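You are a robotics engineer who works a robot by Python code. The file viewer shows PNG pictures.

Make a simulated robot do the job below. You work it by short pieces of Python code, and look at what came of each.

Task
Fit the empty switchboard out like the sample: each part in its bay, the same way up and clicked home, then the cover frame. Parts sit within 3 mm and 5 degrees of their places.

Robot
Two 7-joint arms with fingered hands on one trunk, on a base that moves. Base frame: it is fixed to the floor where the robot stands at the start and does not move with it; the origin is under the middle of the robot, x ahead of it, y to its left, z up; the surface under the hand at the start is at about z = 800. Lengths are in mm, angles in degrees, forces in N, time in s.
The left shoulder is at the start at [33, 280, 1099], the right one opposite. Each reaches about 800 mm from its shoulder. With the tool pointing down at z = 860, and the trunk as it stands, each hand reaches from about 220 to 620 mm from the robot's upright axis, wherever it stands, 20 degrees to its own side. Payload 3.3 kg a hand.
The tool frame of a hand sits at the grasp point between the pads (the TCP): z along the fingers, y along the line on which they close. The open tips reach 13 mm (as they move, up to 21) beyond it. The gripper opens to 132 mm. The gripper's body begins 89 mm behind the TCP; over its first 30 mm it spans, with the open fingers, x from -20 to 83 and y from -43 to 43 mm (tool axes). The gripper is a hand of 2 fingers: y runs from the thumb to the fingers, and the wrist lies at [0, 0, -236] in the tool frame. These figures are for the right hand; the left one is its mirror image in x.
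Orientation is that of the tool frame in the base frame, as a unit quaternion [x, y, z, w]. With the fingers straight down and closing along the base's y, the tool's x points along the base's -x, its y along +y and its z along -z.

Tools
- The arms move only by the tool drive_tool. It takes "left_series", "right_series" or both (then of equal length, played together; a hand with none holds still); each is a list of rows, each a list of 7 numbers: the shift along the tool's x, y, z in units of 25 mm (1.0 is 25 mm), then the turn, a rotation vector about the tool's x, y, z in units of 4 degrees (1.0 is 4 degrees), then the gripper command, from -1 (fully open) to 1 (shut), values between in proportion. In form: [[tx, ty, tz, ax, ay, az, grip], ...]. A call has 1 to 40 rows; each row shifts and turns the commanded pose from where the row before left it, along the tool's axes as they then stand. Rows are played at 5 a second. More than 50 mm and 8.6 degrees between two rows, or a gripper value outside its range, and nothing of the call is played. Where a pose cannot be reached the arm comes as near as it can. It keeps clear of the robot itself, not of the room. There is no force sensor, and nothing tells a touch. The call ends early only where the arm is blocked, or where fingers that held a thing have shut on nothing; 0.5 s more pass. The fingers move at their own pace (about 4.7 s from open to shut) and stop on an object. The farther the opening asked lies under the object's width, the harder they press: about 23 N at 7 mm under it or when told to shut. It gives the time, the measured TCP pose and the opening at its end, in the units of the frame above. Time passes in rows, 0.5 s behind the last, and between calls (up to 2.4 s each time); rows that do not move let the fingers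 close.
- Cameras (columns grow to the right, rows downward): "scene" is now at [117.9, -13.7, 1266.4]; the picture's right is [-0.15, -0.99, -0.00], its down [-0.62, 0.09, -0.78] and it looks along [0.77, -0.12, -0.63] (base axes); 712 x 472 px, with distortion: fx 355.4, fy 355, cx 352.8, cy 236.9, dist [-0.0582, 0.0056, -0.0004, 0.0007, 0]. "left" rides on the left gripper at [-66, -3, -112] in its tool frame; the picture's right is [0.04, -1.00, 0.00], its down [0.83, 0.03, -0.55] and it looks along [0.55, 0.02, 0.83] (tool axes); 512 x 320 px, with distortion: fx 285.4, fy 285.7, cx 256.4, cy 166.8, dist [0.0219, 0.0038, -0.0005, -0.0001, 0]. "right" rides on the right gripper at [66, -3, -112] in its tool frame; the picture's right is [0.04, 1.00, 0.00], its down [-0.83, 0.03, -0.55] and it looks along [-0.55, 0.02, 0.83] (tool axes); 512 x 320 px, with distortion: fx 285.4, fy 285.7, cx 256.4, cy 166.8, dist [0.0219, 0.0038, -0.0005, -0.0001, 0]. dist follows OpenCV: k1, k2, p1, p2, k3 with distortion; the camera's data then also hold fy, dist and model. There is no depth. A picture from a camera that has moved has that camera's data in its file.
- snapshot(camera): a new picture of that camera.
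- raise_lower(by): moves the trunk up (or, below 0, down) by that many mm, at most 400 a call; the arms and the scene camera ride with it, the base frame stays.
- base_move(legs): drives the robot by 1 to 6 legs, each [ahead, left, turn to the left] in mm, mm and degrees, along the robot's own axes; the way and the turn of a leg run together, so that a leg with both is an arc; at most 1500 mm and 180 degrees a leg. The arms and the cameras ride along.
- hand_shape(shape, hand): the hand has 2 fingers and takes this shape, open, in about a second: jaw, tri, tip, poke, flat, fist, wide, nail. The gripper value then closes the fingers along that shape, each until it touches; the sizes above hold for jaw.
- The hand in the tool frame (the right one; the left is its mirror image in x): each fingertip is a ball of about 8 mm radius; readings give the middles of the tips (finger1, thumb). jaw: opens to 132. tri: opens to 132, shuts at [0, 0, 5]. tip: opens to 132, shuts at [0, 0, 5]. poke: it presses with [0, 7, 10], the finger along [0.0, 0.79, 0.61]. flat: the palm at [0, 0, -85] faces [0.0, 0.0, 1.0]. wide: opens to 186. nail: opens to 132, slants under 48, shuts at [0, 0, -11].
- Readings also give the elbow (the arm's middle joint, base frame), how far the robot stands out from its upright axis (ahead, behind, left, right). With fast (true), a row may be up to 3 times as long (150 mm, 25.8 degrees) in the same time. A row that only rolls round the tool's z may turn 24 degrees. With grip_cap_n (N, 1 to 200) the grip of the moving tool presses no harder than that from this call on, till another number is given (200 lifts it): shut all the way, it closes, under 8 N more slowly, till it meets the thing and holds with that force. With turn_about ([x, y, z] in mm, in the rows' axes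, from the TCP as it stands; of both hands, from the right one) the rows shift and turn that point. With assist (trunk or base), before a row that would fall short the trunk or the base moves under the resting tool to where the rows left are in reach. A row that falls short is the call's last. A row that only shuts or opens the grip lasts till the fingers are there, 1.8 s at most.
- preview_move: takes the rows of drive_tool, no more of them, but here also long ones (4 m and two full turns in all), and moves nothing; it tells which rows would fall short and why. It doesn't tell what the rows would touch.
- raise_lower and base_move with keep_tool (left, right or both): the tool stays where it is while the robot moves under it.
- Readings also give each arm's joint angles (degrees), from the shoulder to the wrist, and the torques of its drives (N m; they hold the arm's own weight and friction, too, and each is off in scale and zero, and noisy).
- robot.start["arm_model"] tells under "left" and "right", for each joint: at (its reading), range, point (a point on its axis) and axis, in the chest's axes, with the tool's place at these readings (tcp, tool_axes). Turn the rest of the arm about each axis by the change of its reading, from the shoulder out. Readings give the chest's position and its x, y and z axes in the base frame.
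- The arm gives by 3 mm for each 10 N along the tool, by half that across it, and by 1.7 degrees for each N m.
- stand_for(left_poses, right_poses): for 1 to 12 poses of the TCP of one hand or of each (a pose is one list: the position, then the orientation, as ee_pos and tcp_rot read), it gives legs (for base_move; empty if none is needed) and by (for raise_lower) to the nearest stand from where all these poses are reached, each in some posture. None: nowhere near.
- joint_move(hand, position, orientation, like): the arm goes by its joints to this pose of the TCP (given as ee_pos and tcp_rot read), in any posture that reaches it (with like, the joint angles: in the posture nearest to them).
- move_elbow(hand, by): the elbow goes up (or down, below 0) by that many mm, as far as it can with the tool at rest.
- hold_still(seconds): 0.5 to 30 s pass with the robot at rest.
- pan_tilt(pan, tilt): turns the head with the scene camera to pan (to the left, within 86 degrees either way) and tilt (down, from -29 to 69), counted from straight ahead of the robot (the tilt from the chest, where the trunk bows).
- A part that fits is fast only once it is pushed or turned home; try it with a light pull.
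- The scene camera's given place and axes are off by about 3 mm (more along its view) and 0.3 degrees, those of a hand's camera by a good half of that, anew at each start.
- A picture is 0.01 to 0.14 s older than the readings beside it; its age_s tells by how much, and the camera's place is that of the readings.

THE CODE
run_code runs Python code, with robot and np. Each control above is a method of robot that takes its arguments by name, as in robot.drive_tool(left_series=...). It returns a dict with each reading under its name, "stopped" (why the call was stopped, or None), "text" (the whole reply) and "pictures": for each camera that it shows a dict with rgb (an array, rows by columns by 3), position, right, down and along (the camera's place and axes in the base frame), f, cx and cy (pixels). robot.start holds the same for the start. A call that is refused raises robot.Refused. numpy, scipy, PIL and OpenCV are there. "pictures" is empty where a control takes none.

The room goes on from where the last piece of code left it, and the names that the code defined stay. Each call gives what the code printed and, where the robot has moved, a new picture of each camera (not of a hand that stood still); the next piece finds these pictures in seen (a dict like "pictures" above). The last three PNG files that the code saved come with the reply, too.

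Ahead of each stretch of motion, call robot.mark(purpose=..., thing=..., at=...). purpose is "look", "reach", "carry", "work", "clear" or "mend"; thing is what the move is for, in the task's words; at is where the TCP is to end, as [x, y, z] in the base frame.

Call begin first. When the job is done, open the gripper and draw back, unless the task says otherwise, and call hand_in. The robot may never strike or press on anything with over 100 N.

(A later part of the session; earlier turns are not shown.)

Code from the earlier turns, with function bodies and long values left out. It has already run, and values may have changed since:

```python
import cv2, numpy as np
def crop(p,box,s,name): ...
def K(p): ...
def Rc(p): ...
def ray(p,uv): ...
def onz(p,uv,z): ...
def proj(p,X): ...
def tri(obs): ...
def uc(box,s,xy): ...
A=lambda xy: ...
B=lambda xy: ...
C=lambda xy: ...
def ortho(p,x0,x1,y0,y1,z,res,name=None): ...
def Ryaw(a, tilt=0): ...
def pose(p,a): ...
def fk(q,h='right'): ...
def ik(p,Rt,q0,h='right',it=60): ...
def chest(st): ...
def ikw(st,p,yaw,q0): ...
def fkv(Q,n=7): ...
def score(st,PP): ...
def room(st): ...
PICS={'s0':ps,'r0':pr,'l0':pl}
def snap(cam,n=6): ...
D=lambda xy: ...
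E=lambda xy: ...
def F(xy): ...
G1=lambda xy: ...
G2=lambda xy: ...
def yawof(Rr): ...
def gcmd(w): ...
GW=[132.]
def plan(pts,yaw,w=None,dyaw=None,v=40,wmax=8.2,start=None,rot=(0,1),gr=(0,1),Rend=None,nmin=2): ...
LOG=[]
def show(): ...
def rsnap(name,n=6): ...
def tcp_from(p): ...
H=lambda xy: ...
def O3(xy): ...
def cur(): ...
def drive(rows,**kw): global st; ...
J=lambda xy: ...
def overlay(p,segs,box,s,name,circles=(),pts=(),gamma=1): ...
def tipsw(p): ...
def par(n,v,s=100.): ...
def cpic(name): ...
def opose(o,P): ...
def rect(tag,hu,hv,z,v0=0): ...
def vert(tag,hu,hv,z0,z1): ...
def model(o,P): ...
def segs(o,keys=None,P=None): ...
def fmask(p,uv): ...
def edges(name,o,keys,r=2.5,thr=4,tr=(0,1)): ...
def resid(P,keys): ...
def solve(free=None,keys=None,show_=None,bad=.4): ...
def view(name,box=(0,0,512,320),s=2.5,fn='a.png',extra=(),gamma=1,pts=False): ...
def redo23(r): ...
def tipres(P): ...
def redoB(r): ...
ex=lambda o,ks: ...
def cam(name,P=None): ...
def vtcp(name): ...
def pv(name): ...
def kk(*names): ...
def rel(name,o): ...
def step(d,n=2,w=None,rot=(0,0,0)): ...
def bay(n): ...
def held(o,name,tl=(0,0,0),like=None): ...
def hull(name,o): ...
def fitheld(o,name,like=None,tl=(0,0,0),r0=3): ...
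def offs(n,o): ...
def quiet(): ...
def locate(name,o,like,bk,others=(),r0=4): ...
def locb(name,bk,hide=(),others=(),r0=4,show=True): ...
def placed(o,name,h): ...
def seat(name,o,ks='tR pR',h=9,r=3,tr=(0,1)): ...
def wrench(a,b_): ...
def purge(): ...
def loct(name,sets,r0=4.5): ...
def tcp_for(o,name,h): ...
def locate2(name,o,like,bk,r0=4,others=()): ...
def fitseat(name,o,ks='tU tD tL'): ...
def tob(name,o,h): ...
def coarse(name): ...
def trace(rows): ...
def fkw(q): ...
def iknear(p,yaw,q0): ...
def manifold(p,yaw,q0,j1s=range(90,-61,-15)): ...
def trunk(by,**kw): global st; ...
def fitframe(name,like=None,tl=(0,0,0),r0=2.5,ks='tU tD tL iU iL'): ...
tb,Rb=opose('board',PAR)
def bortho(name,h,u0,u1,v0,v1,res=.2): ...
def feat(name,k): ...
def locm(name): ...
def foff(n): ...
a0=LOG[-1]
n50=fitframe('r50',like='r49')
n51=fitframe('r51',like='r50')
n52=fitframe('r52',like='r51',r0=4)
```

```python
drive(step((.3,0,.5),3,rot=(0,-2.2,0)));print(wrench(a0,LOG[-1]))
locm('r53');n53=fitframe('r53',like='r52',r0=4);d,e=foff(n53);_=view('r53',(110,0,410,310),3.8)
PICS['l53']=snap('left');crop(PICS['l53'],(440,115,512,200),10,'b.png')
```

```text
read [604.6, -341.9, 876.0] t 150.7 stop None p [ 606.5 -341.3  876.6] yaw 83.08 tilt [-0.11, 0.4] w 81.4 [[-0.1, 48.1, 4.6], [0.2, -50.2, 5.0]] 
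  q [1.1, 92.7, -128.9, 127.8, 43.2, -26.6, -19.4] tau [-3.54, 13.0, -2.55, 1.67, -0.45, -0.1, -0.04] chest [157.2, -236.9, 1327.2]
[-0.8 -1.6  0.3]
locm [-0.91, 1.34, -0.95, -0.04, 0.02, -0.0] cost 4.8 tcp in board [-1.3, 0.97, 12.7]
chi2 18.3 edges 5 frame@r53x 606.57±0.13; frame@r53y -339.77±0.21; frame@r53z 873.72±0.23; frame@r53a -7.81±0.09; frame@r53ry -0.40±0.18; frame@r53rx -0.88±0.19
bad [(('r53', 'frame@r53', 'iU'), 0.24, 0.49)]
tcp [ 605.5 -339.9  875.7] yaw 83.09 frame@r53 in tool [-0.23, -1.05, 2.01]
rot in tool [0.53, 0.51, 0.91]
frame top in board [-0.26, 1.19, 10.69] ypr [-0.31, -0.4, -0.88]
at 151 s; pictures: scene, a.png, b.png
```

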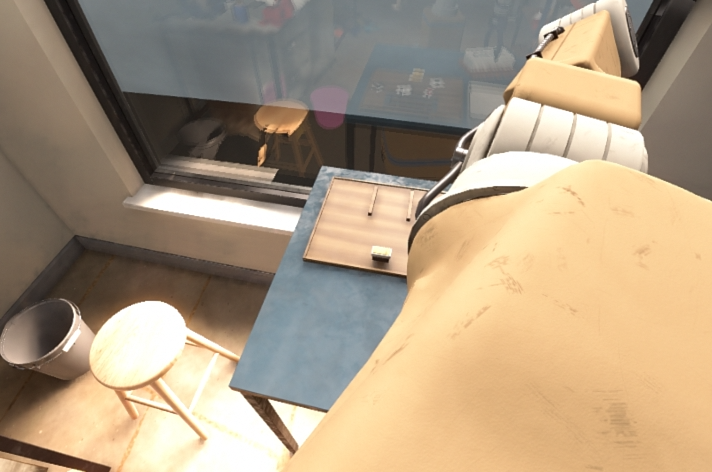

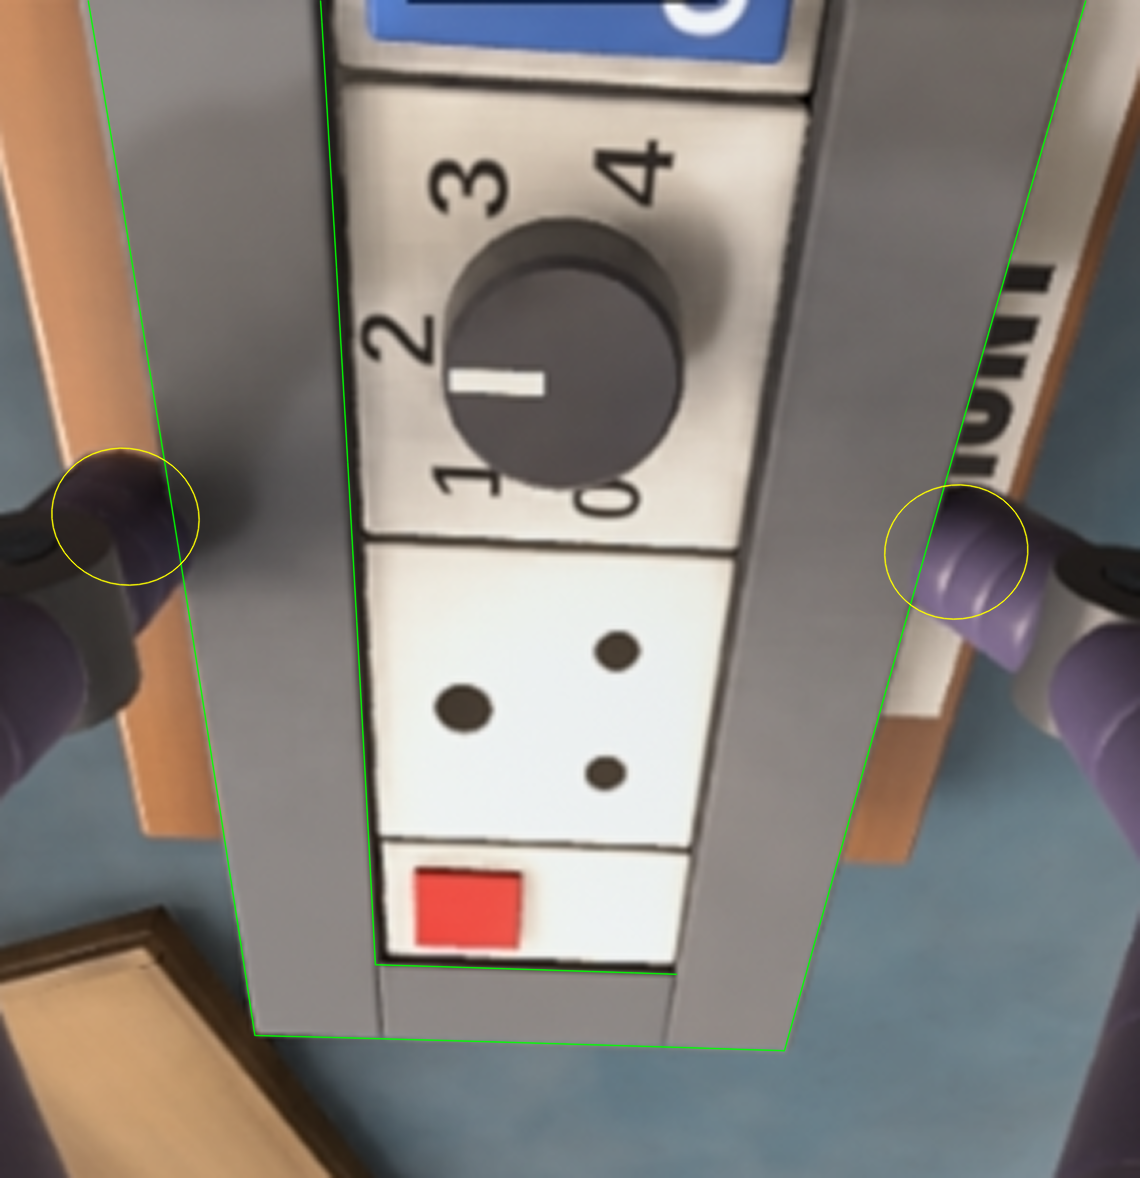

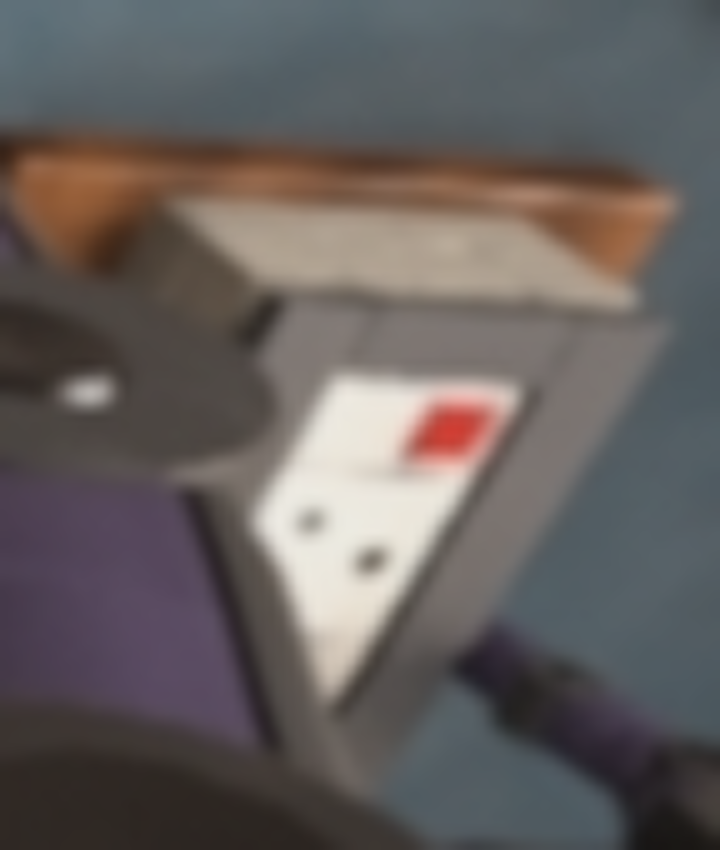

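```python
robot.mark(purpose='work',thing='cover frame',at=[float(tb[0]),float(tb[1]),882])
drive(step((0,0,0),1,w=95)+step((.3,-1.2,-16),2,w=95,rot=(0,-.4,0))+step((0,0,0),1,w=55));a0=LOG[-1]
locm('r54');t,Rt=vtcp('r54')
n54=fitframe('r54',tl=Rt.inv().apply(tb+Rb@[0,1.2,10]-t),r0=4);d,e=foff(n54);_=view('r54',(110,0,410,310),3.8,pts=True)
```

```text
read [606.6, -340.9, 892.9] t 153.8 stop None p [ 606.9 -341.3  892.5] yaw 83.19 tilt [0.07, -0.27] w 52.1 [[-0.1, 32.8, 5.1], [-0.2, -34.6, 4.1]] 
  q [-0.2, 95.0, -130.2, 130.3, 46.2, -25.1, -22.4] tau [-2.54, 13.96, -1.76, 1.64, -0.02, -0.09, 0.02] chest [157.0, -237.2, 1327.2]
locm [-0.56, 1.14, -0.63, -0.03, -0.01, 0.04] cost 2.3 tcp in board [-0.38, 0.83, 28.88]
chi2 49.7 edges 5 frame@r54x 606.79±0.09; frame@r54y -339.95±0.25; frame@r54z 870.55±0.15; frame@r54a -7.58±0.05; frame@r54ry -0.55±0.25; frame@r54rx -0.07±0.15
bad [(('r54', 'frame@r54', 'iU'), 1.62, 0.02)]
tcp [ 606.4 -340.1  891.9] yaw 83.16 frame@r54 in tool [-0.09, -0.34, 21.37]
rot in tool [0.49, 0.38, 0.73]
frame top in board [-0.02, 1.04, 7.51] ypr [-0.08, -0.55, -0.07]
at 154 s; pictures: scene, right, a.png
```

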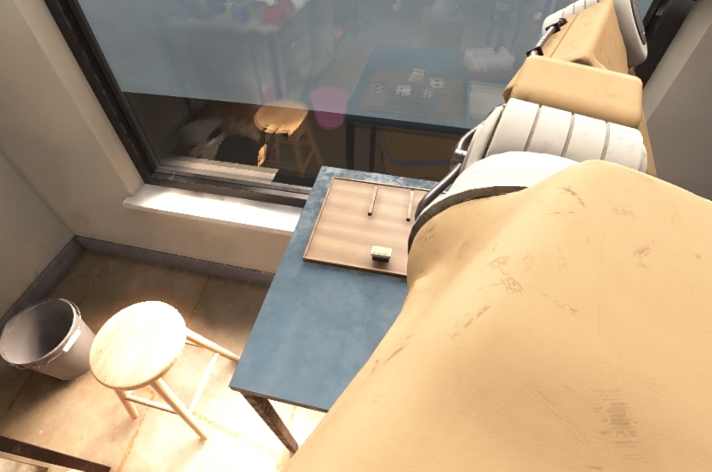

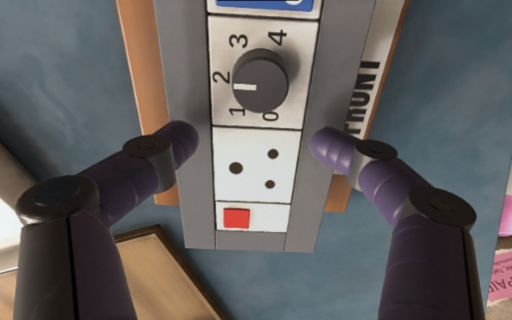

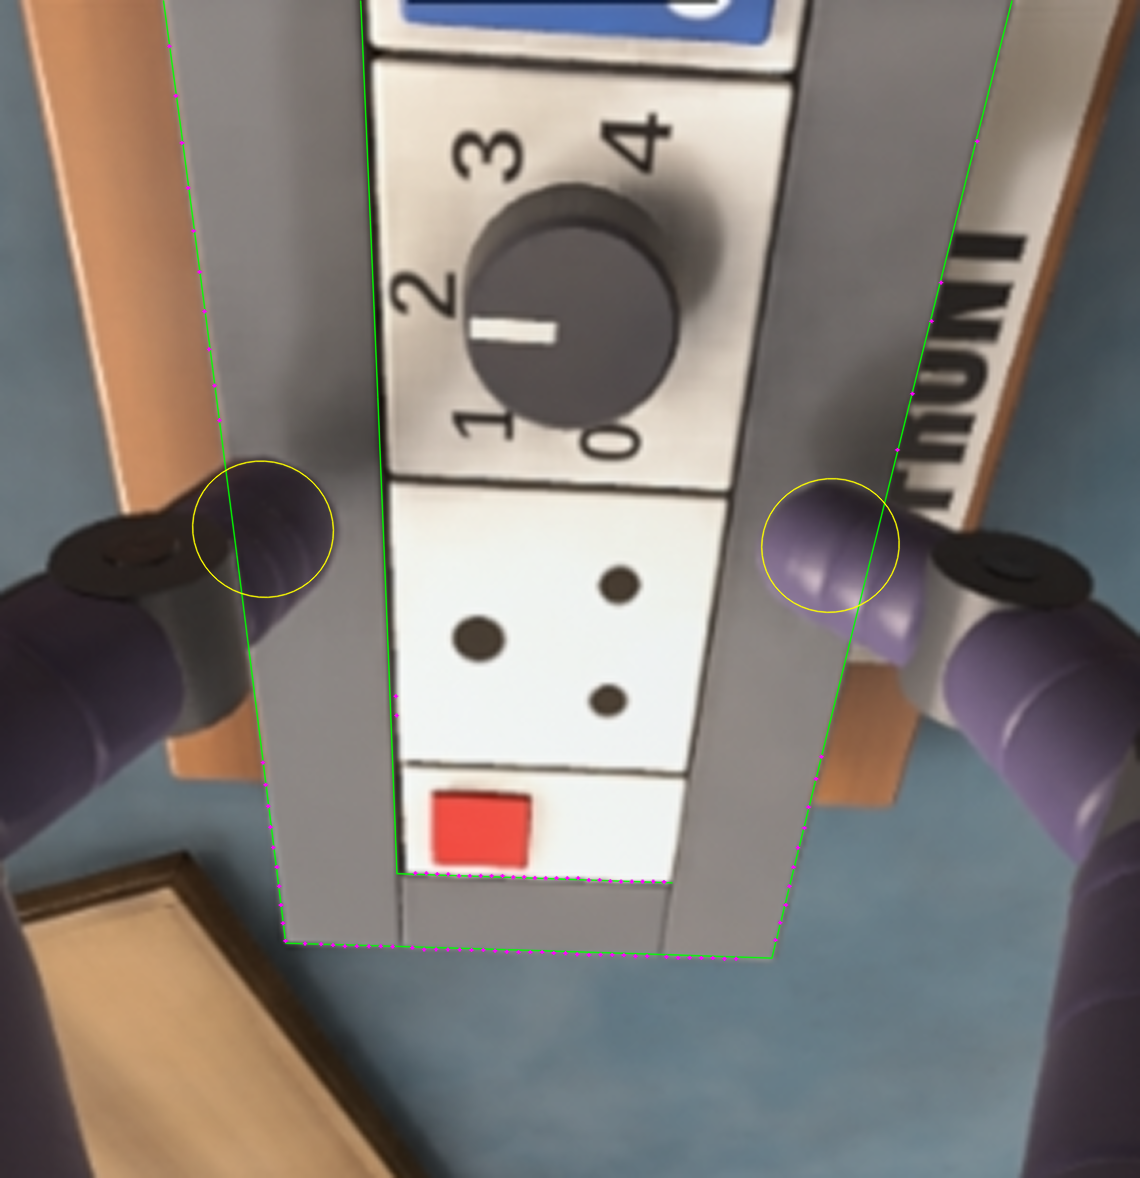

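```python
n54=fitframe('r54',tl=Rt.inv().apply(tb+Rb@[0,1.,7.5]-t),r0=2,ks='tU tD tL');foff(n54)
drive(step((.5,0,18.8),6));print(wrench(a0,LOG[-1]))
def chk(name,fn='a.png'):
    locm(name);t,Rt=vtcp(name)
    with quiet(): n=fitframe(name,tl=Rt.inv().apply(tb+Rb@[0,1.,7.3]-t),r0=3.5,ks='tU tD tL')
    view(name,(110,0,410,310),3.8,fn,pts=True);return foff(n)
_=chk('r55')
```

```text
chi2 6.2 edges 3 frame@r54x 606.96±0.09; frame@r54y -339.20±0.32; frame@r54z 870.71±0.13; frame@r54a -7.63±0.05; frame@r54ry -0.20±0.23; frame@r54rx -0.38±0.15
bad []
tcp [ 606.4 -340.1  891.9] yaw 83.16 frame@r54 in tool [-0.86, -0.42, 21.21]
rot in tool [0.14, 0.68, 0.79]
frame top in board [0.05, 1.81, 7.68] ypr [-0.13, -0.2, -0.38]
read [604.6, -340.6, 882.4] t 155.1 stop None p [ 605.5 -340.1  883.8] yaw 83.09 tilt [0.1, -0.25] w 56.1 [[0.0, 35.0, 3.6], [0.2, -36.1, 3.9]] 
  q [0.2, 93.3, -129.4, 128.2, 45.1, -25.5, -20.5] tau [-1.66, 6.69, -0.26, -1.87, -0.56, -0.49, 0.07] chest [154.3, -235.9, 1327.5]
[  0.5  -2.6 -31.4]
locm [0.31, 0.67, -1.1, -0.02, -0.0, -0.01] cost 2.9 tcp in board [-1.04, 1.5, 19.66]
frame top in board [0.19, 1.69, 5.84] ypr [-0.01, -0.07, 0.08]
at 155 s; pictures: scene, right, a.png
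```

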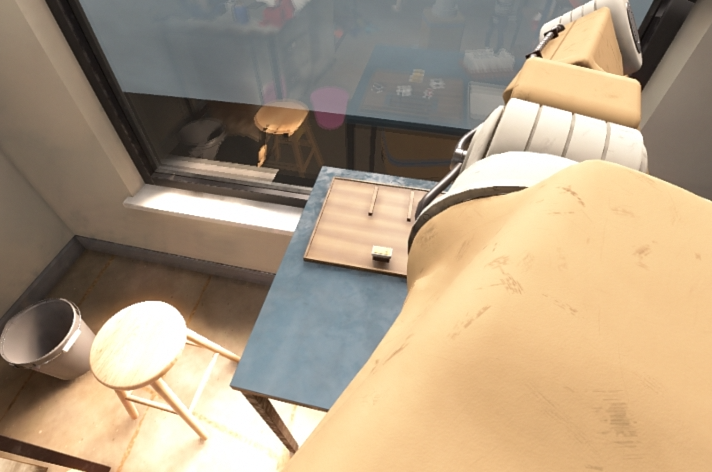

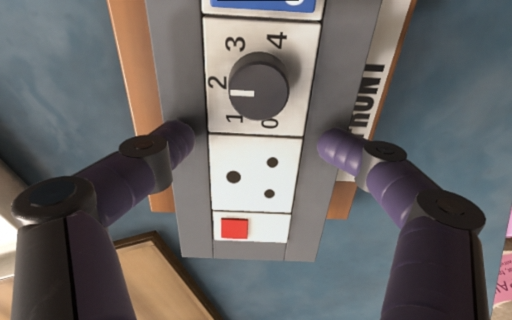

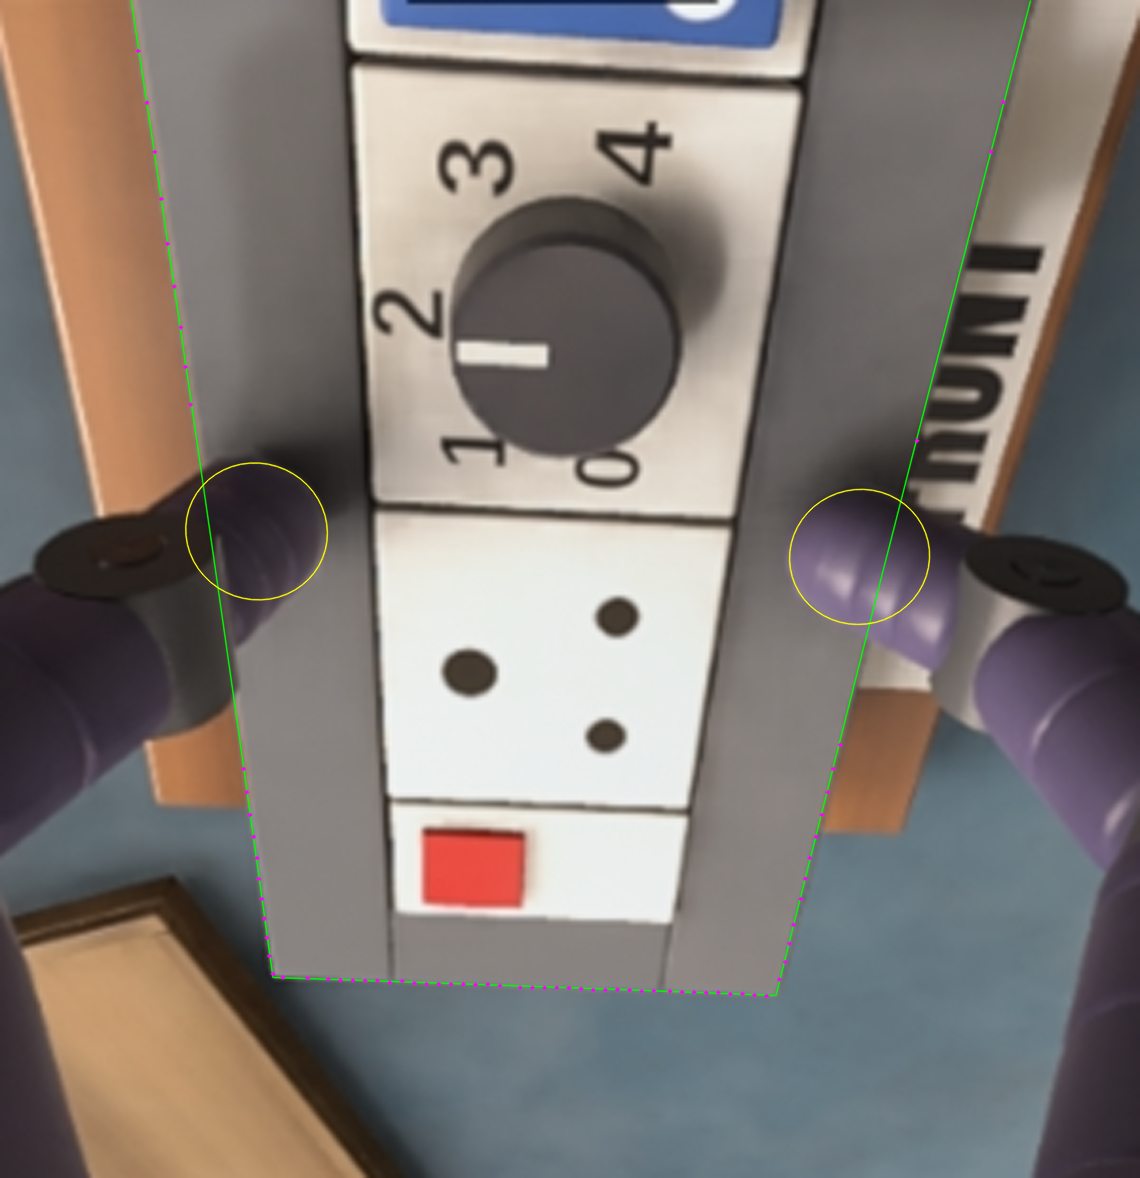

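```python
drive(step((0,0,-14.5),3)+step((0,0,0),1,w=96));a0=LOG[-1]
df,_=chk('r56')
t,Rt=vtcp('r56');d=Rt.inv().apply(tb+Rb@[0,.8,9.3]-t);print(d);assert np.abs(d[:2]).max()<2.5 and 12<d[2]<19
if df[2]<6.9:
    drive(step(d,3)+step((0,0,0),2,w=80)+step((0,0,-4.5),2,w=80),grip_cap_n=5);print(wrench(a0,LOG[-1]))
    _=chk('r57','b.png')
```

```text
read [605.7, -341.0, 889.5] t 156.8 stop None p [ 606.  -341.6  889.8] yaw 83.15 tilt [-0.05, -0.3] w 91.6 [[0.0, 55.7, 5.0], [0.6, -55.5, 3.4]] 
  q [-0.5, 94.4, -129.7, 129.8, 46.1, -25.3, -22.1] tau [-3.13, 13.51, -1.72, 1.64, 0.02, -0.01, 0.01] chest [158.1, -237.5, 1327.2]
locm [0.59, 1.38, -0.9, -0.04, -0.01, -0.01] cost 4.4 tcp in board [-0.2, 0.81, 25.86]
frame top in board [0.03, 2.06, 6.18] ypr [-0.14, 0.09, -0.31]
[ 0.1 -0.2 16.6]
read [605.9, -341.6, 873.6] t 159.2 stop None p [ 606.3 -341.   873.3] yaw 83.09 tilt [0.01, -0.35] w 84.5 [[-1.0, 49.6, 4.6], [0.2, -49.9, 5.0]] 
  q [0.0, 91.8, -128.7, 127.1, 45.2, -26.5, -19.9] tau [-4.07, 14.92, -2.52, 1.91, -0.09, -0.38, -0.06] chest [158.6, -237.3, 1327.1]
[ 1.1 -1.   4.9]
locm [0.52, 1.33, 0.13, -0.06, 0.01, -0.04] cost 3.7 tcp in board [-0.09, 1.39, 10.47]
frame top in board [0.03, 2.02, 6.13] ypr [-0.14, -0.05, -0.19]
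at 159 s; pictures: scene, right, a.png, b.png
```

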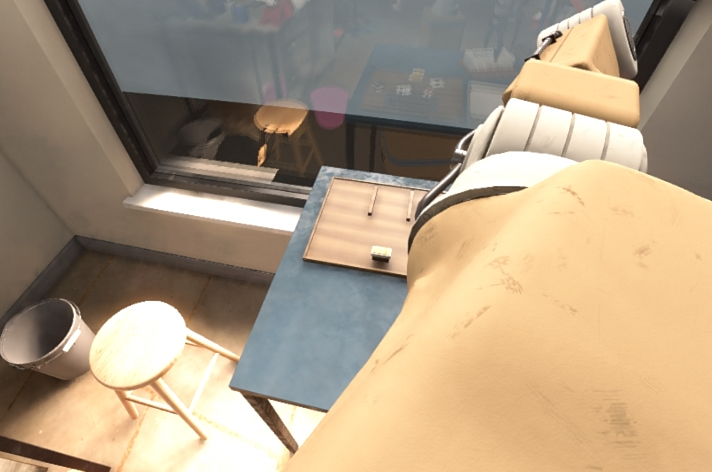

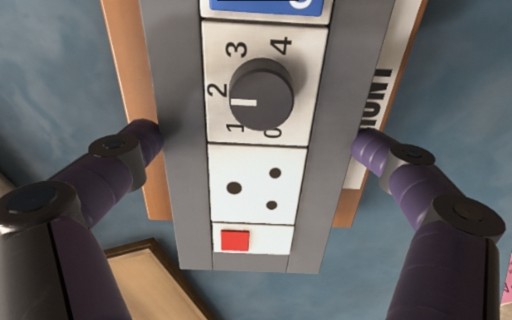

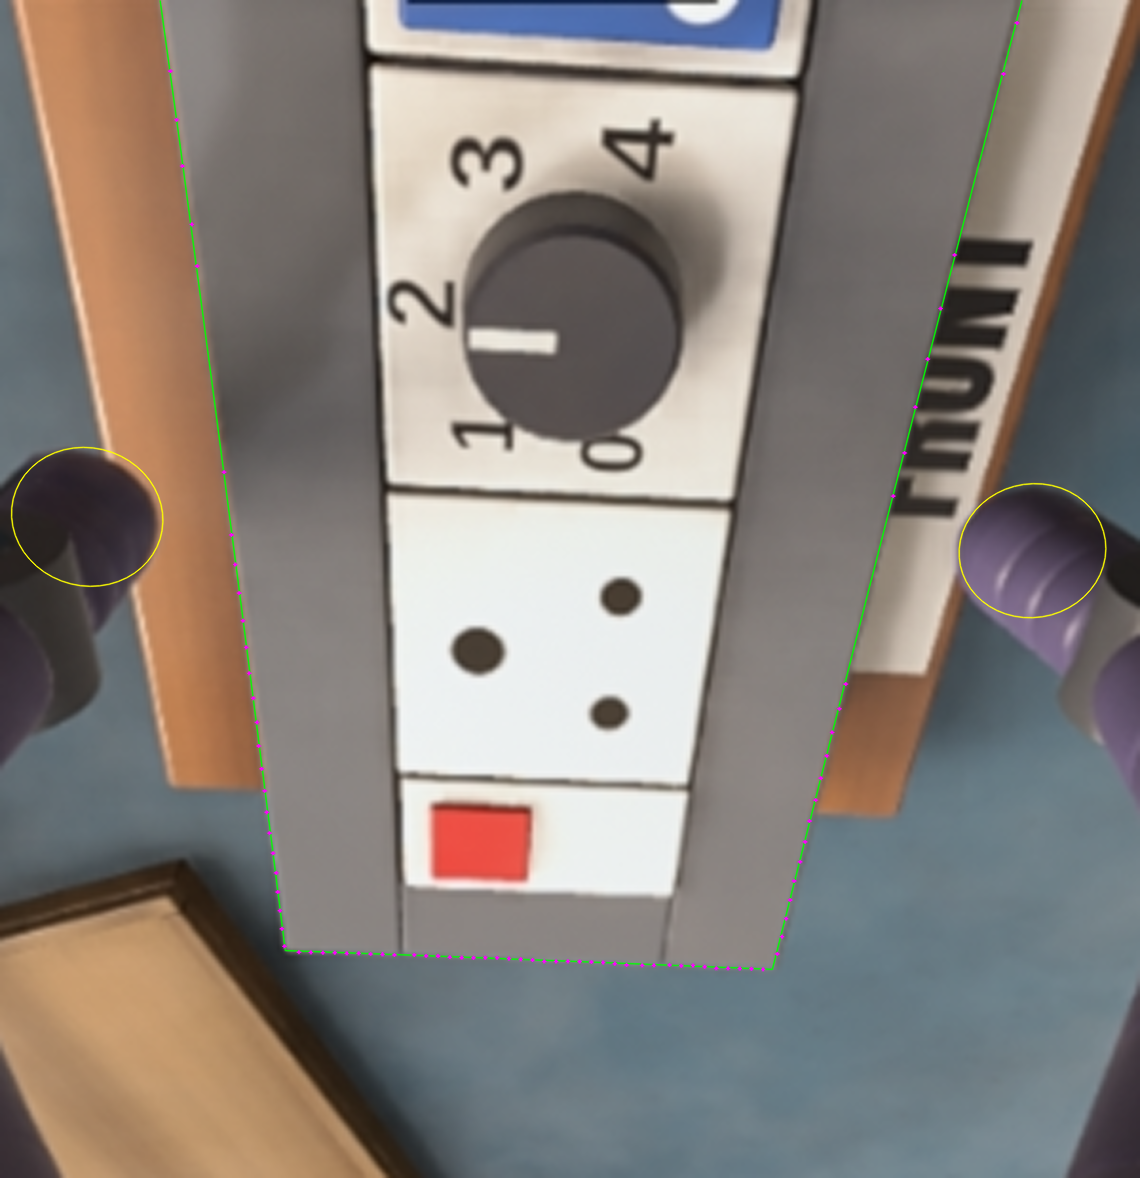

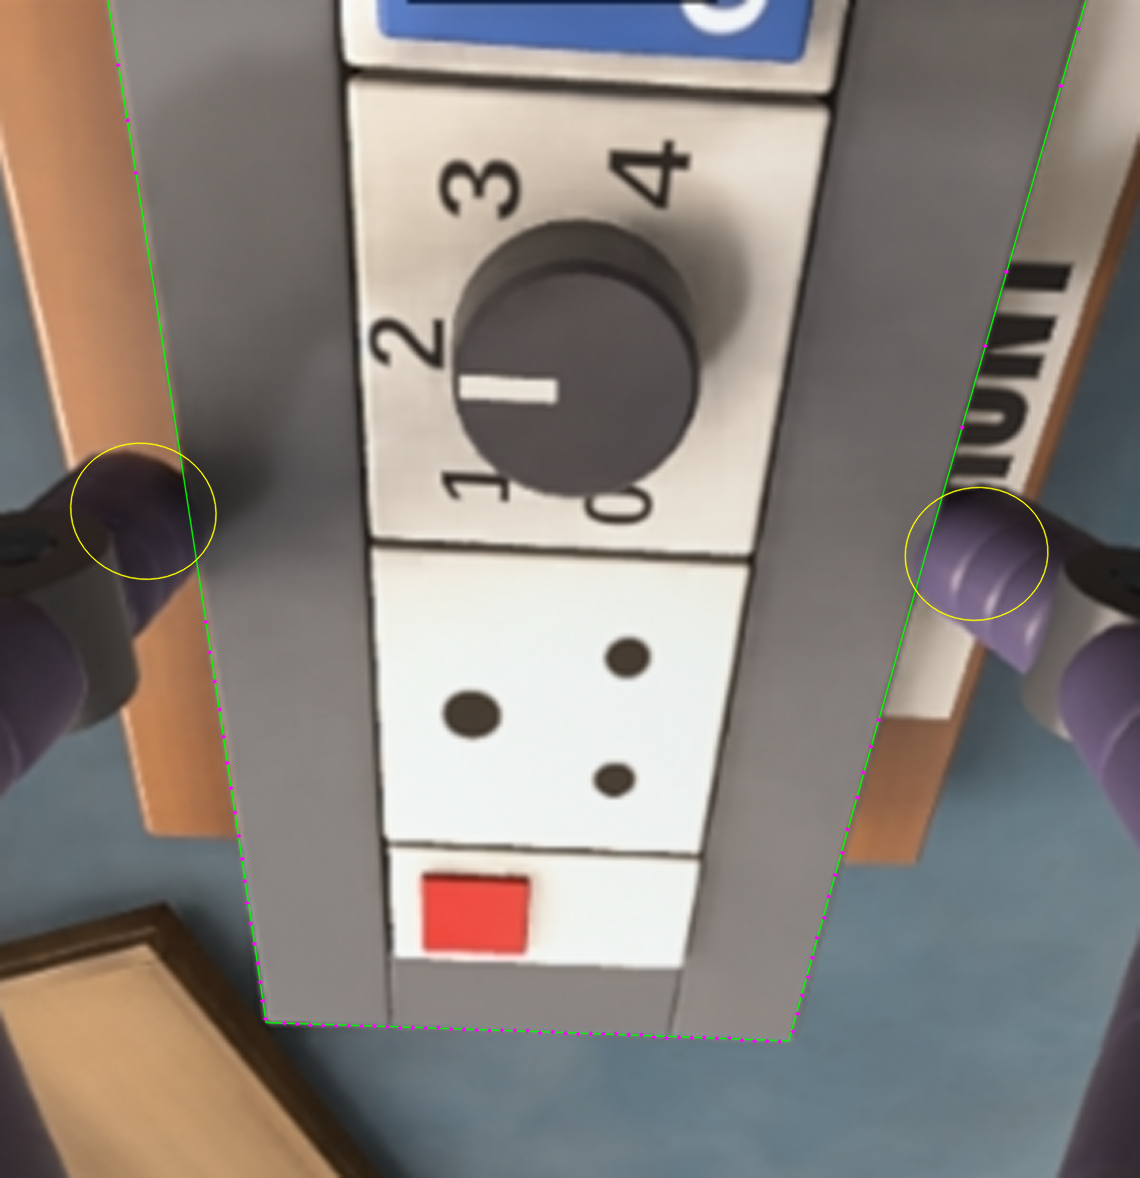

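```python
c,Rt=vtcp('r57');c=c+[0,0,3];tg=tb+Rb@[0,-65,72]
robot.mark(purpose='clear',thing='cover frame',at=[float(x) for x in tg])
GW[0]=96
rows=step((0,0,0),1,w=96)+plan([c+[0,0,45],tg],yawof(Rt),w=132,start=(c,Rt),v=25)
pv_=robot.preview_move(right_series=rows)['text'];print(len(rows),pv_);assert pv_.startswith('every')
drive(rows,grip_cap_n=200)
locm('r58');t,Rt=vtcp('r58')
n=fitframe('r58',tl=Rt.inv().apply(tb+Rb@[0,1.,6.8]-t),r0=2.5,ks='tU tD tL tR');foff(n)
_=view('r58',(150,0,370,260),4.5,'a.png',pts=True,extra=ex('board','tR'));crop(PICS['r58'],(170,5,350,95),8,'b.png');crop(snap('left'),(440,115,512,200),10,'c.png')
```

```text
7 every row is in reach
right fingertips at the last pose, as now bent (base frame): [[548.0, -402.0, 929.0], [647.0, -414.0, 930.0]]
read [597.1, -407.1, 933.1] t 161.8 stop None p [ 596.7 -406.   933.7] yaw 83.21 tilt [-0.15, 0.15] w 131.1 [[-0.7, 74.2, 5.6], [0.5, -74.5, 5.1]] 
  q [-22.5, 86.2, -134.8, 128.5, 74.3, -16.7, -33.0] tau [-3.87, 11.6, -2.9, 1.53, 0.07, -0.09, -0.05] chest [158.0, -238.0, 1327.3]
locm [0.72, -0.93, 0.62, -0.0, -0.04, 0.01] cost 2.9 tcp in board [-0.48, -66.55, 71.32]
chi2 11.7 edges 4 frame@r58x 606.95±0.08; frame@r58y -340.36±0.10; frame@r58z 869.84±0.22; frame@r58a -7.57±0.06; frame@r58ry 0.09±0.28; frame@r58rx 0.04±0.11
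bad []
tcp [ 597.5 -406.9  934.4] yaw 83.18 frame@r58 in tool [-67.35, -1.6, 64.34]
rot in tool [0.03, -0.19, 0.75]
frame top in board [0.19, 0.65, 6.81] ypr [-0.07, 0.09, 0.04]
at 162 s; pictures: scene, right, a.png, b.png, c.png
```

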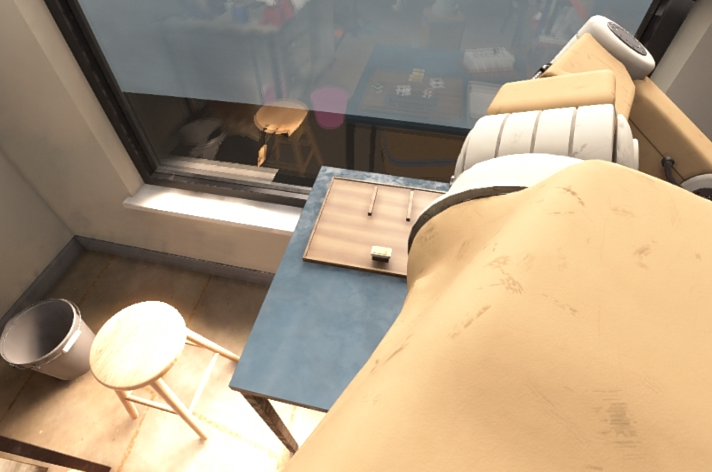

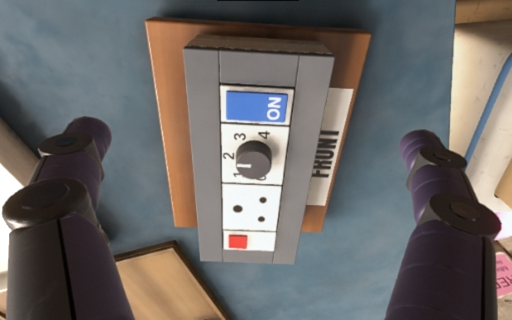

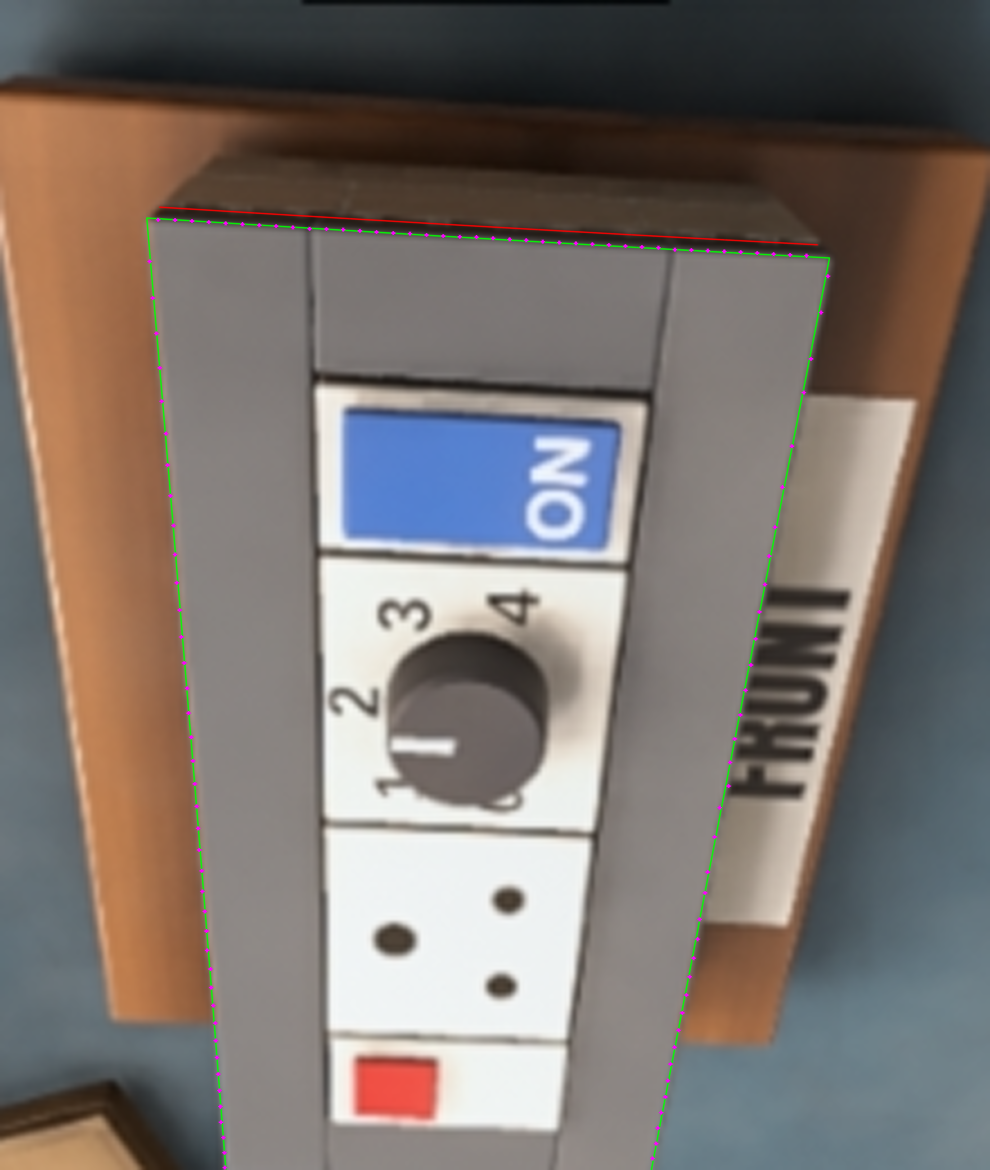

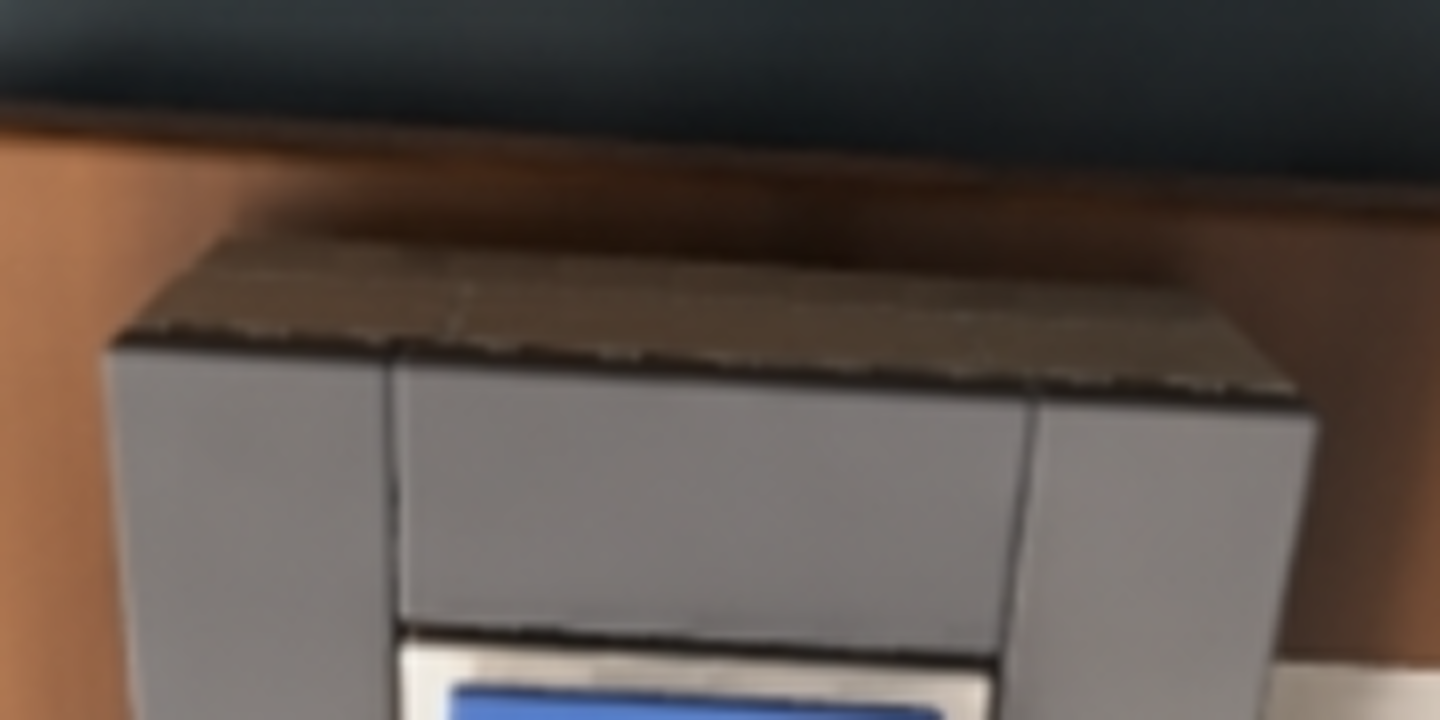

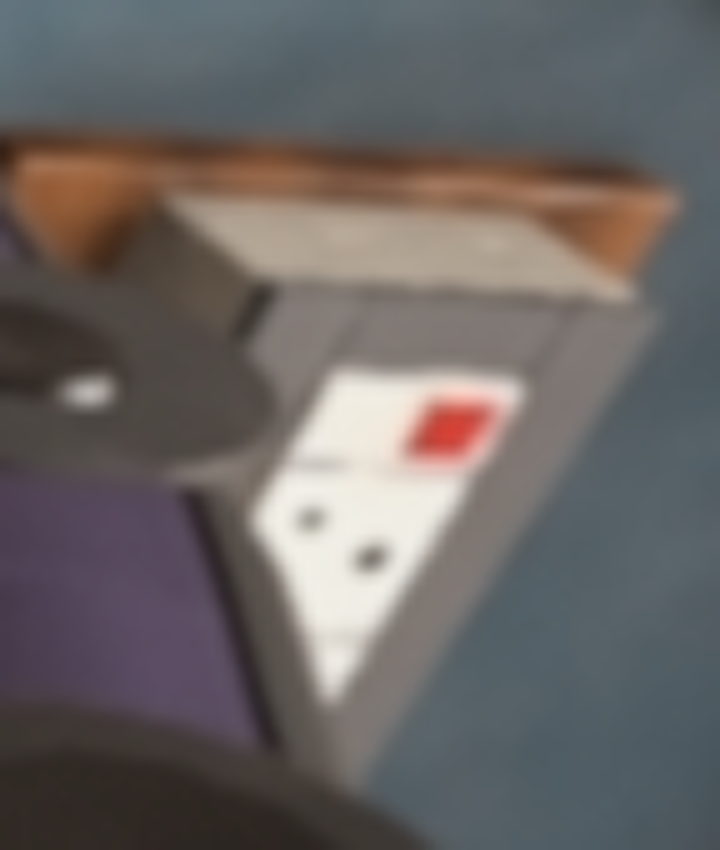

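```python
robot.mark(purpose='clear',thing='switchboard',at=[597,-406,1054])
trunk(120)
```

```text
t 163.8 stop None p [ 598.4 -405.7 1053.8] yaw 83.18 tilt [-0.03, 0.19] w 131.7 [[-0.7, 74.2, 5.6], [0.5, -74.5, 5.1]] 
  q [-43.2, 87.1, -112.7, 128.7, 72.1, -16.6, -33.1] tau [-4.18, 10.07, -2.79, 1.42, 0.09, 0.08, -0.07] chest [157.7, -239.4, 1447.6]
at 164 s; pictures: scene, right, left
```

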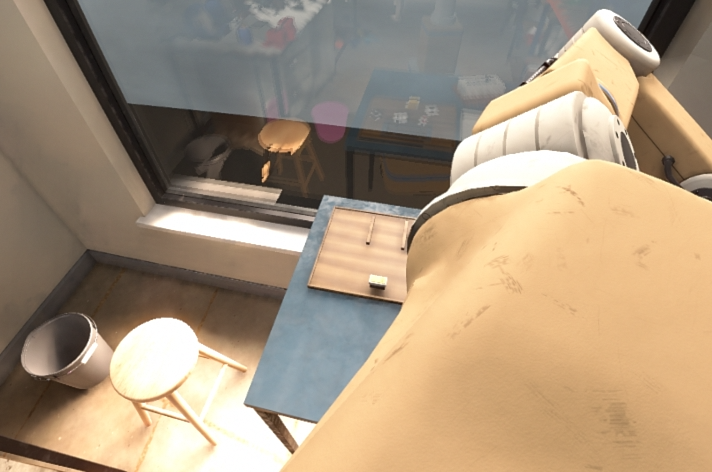

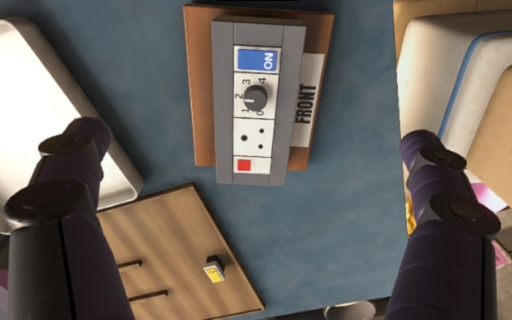

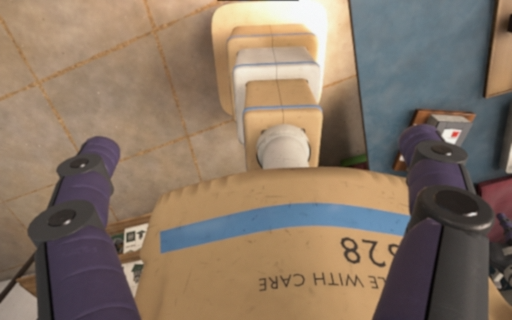

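Request:
hand_in()

```text
Handed in.
```

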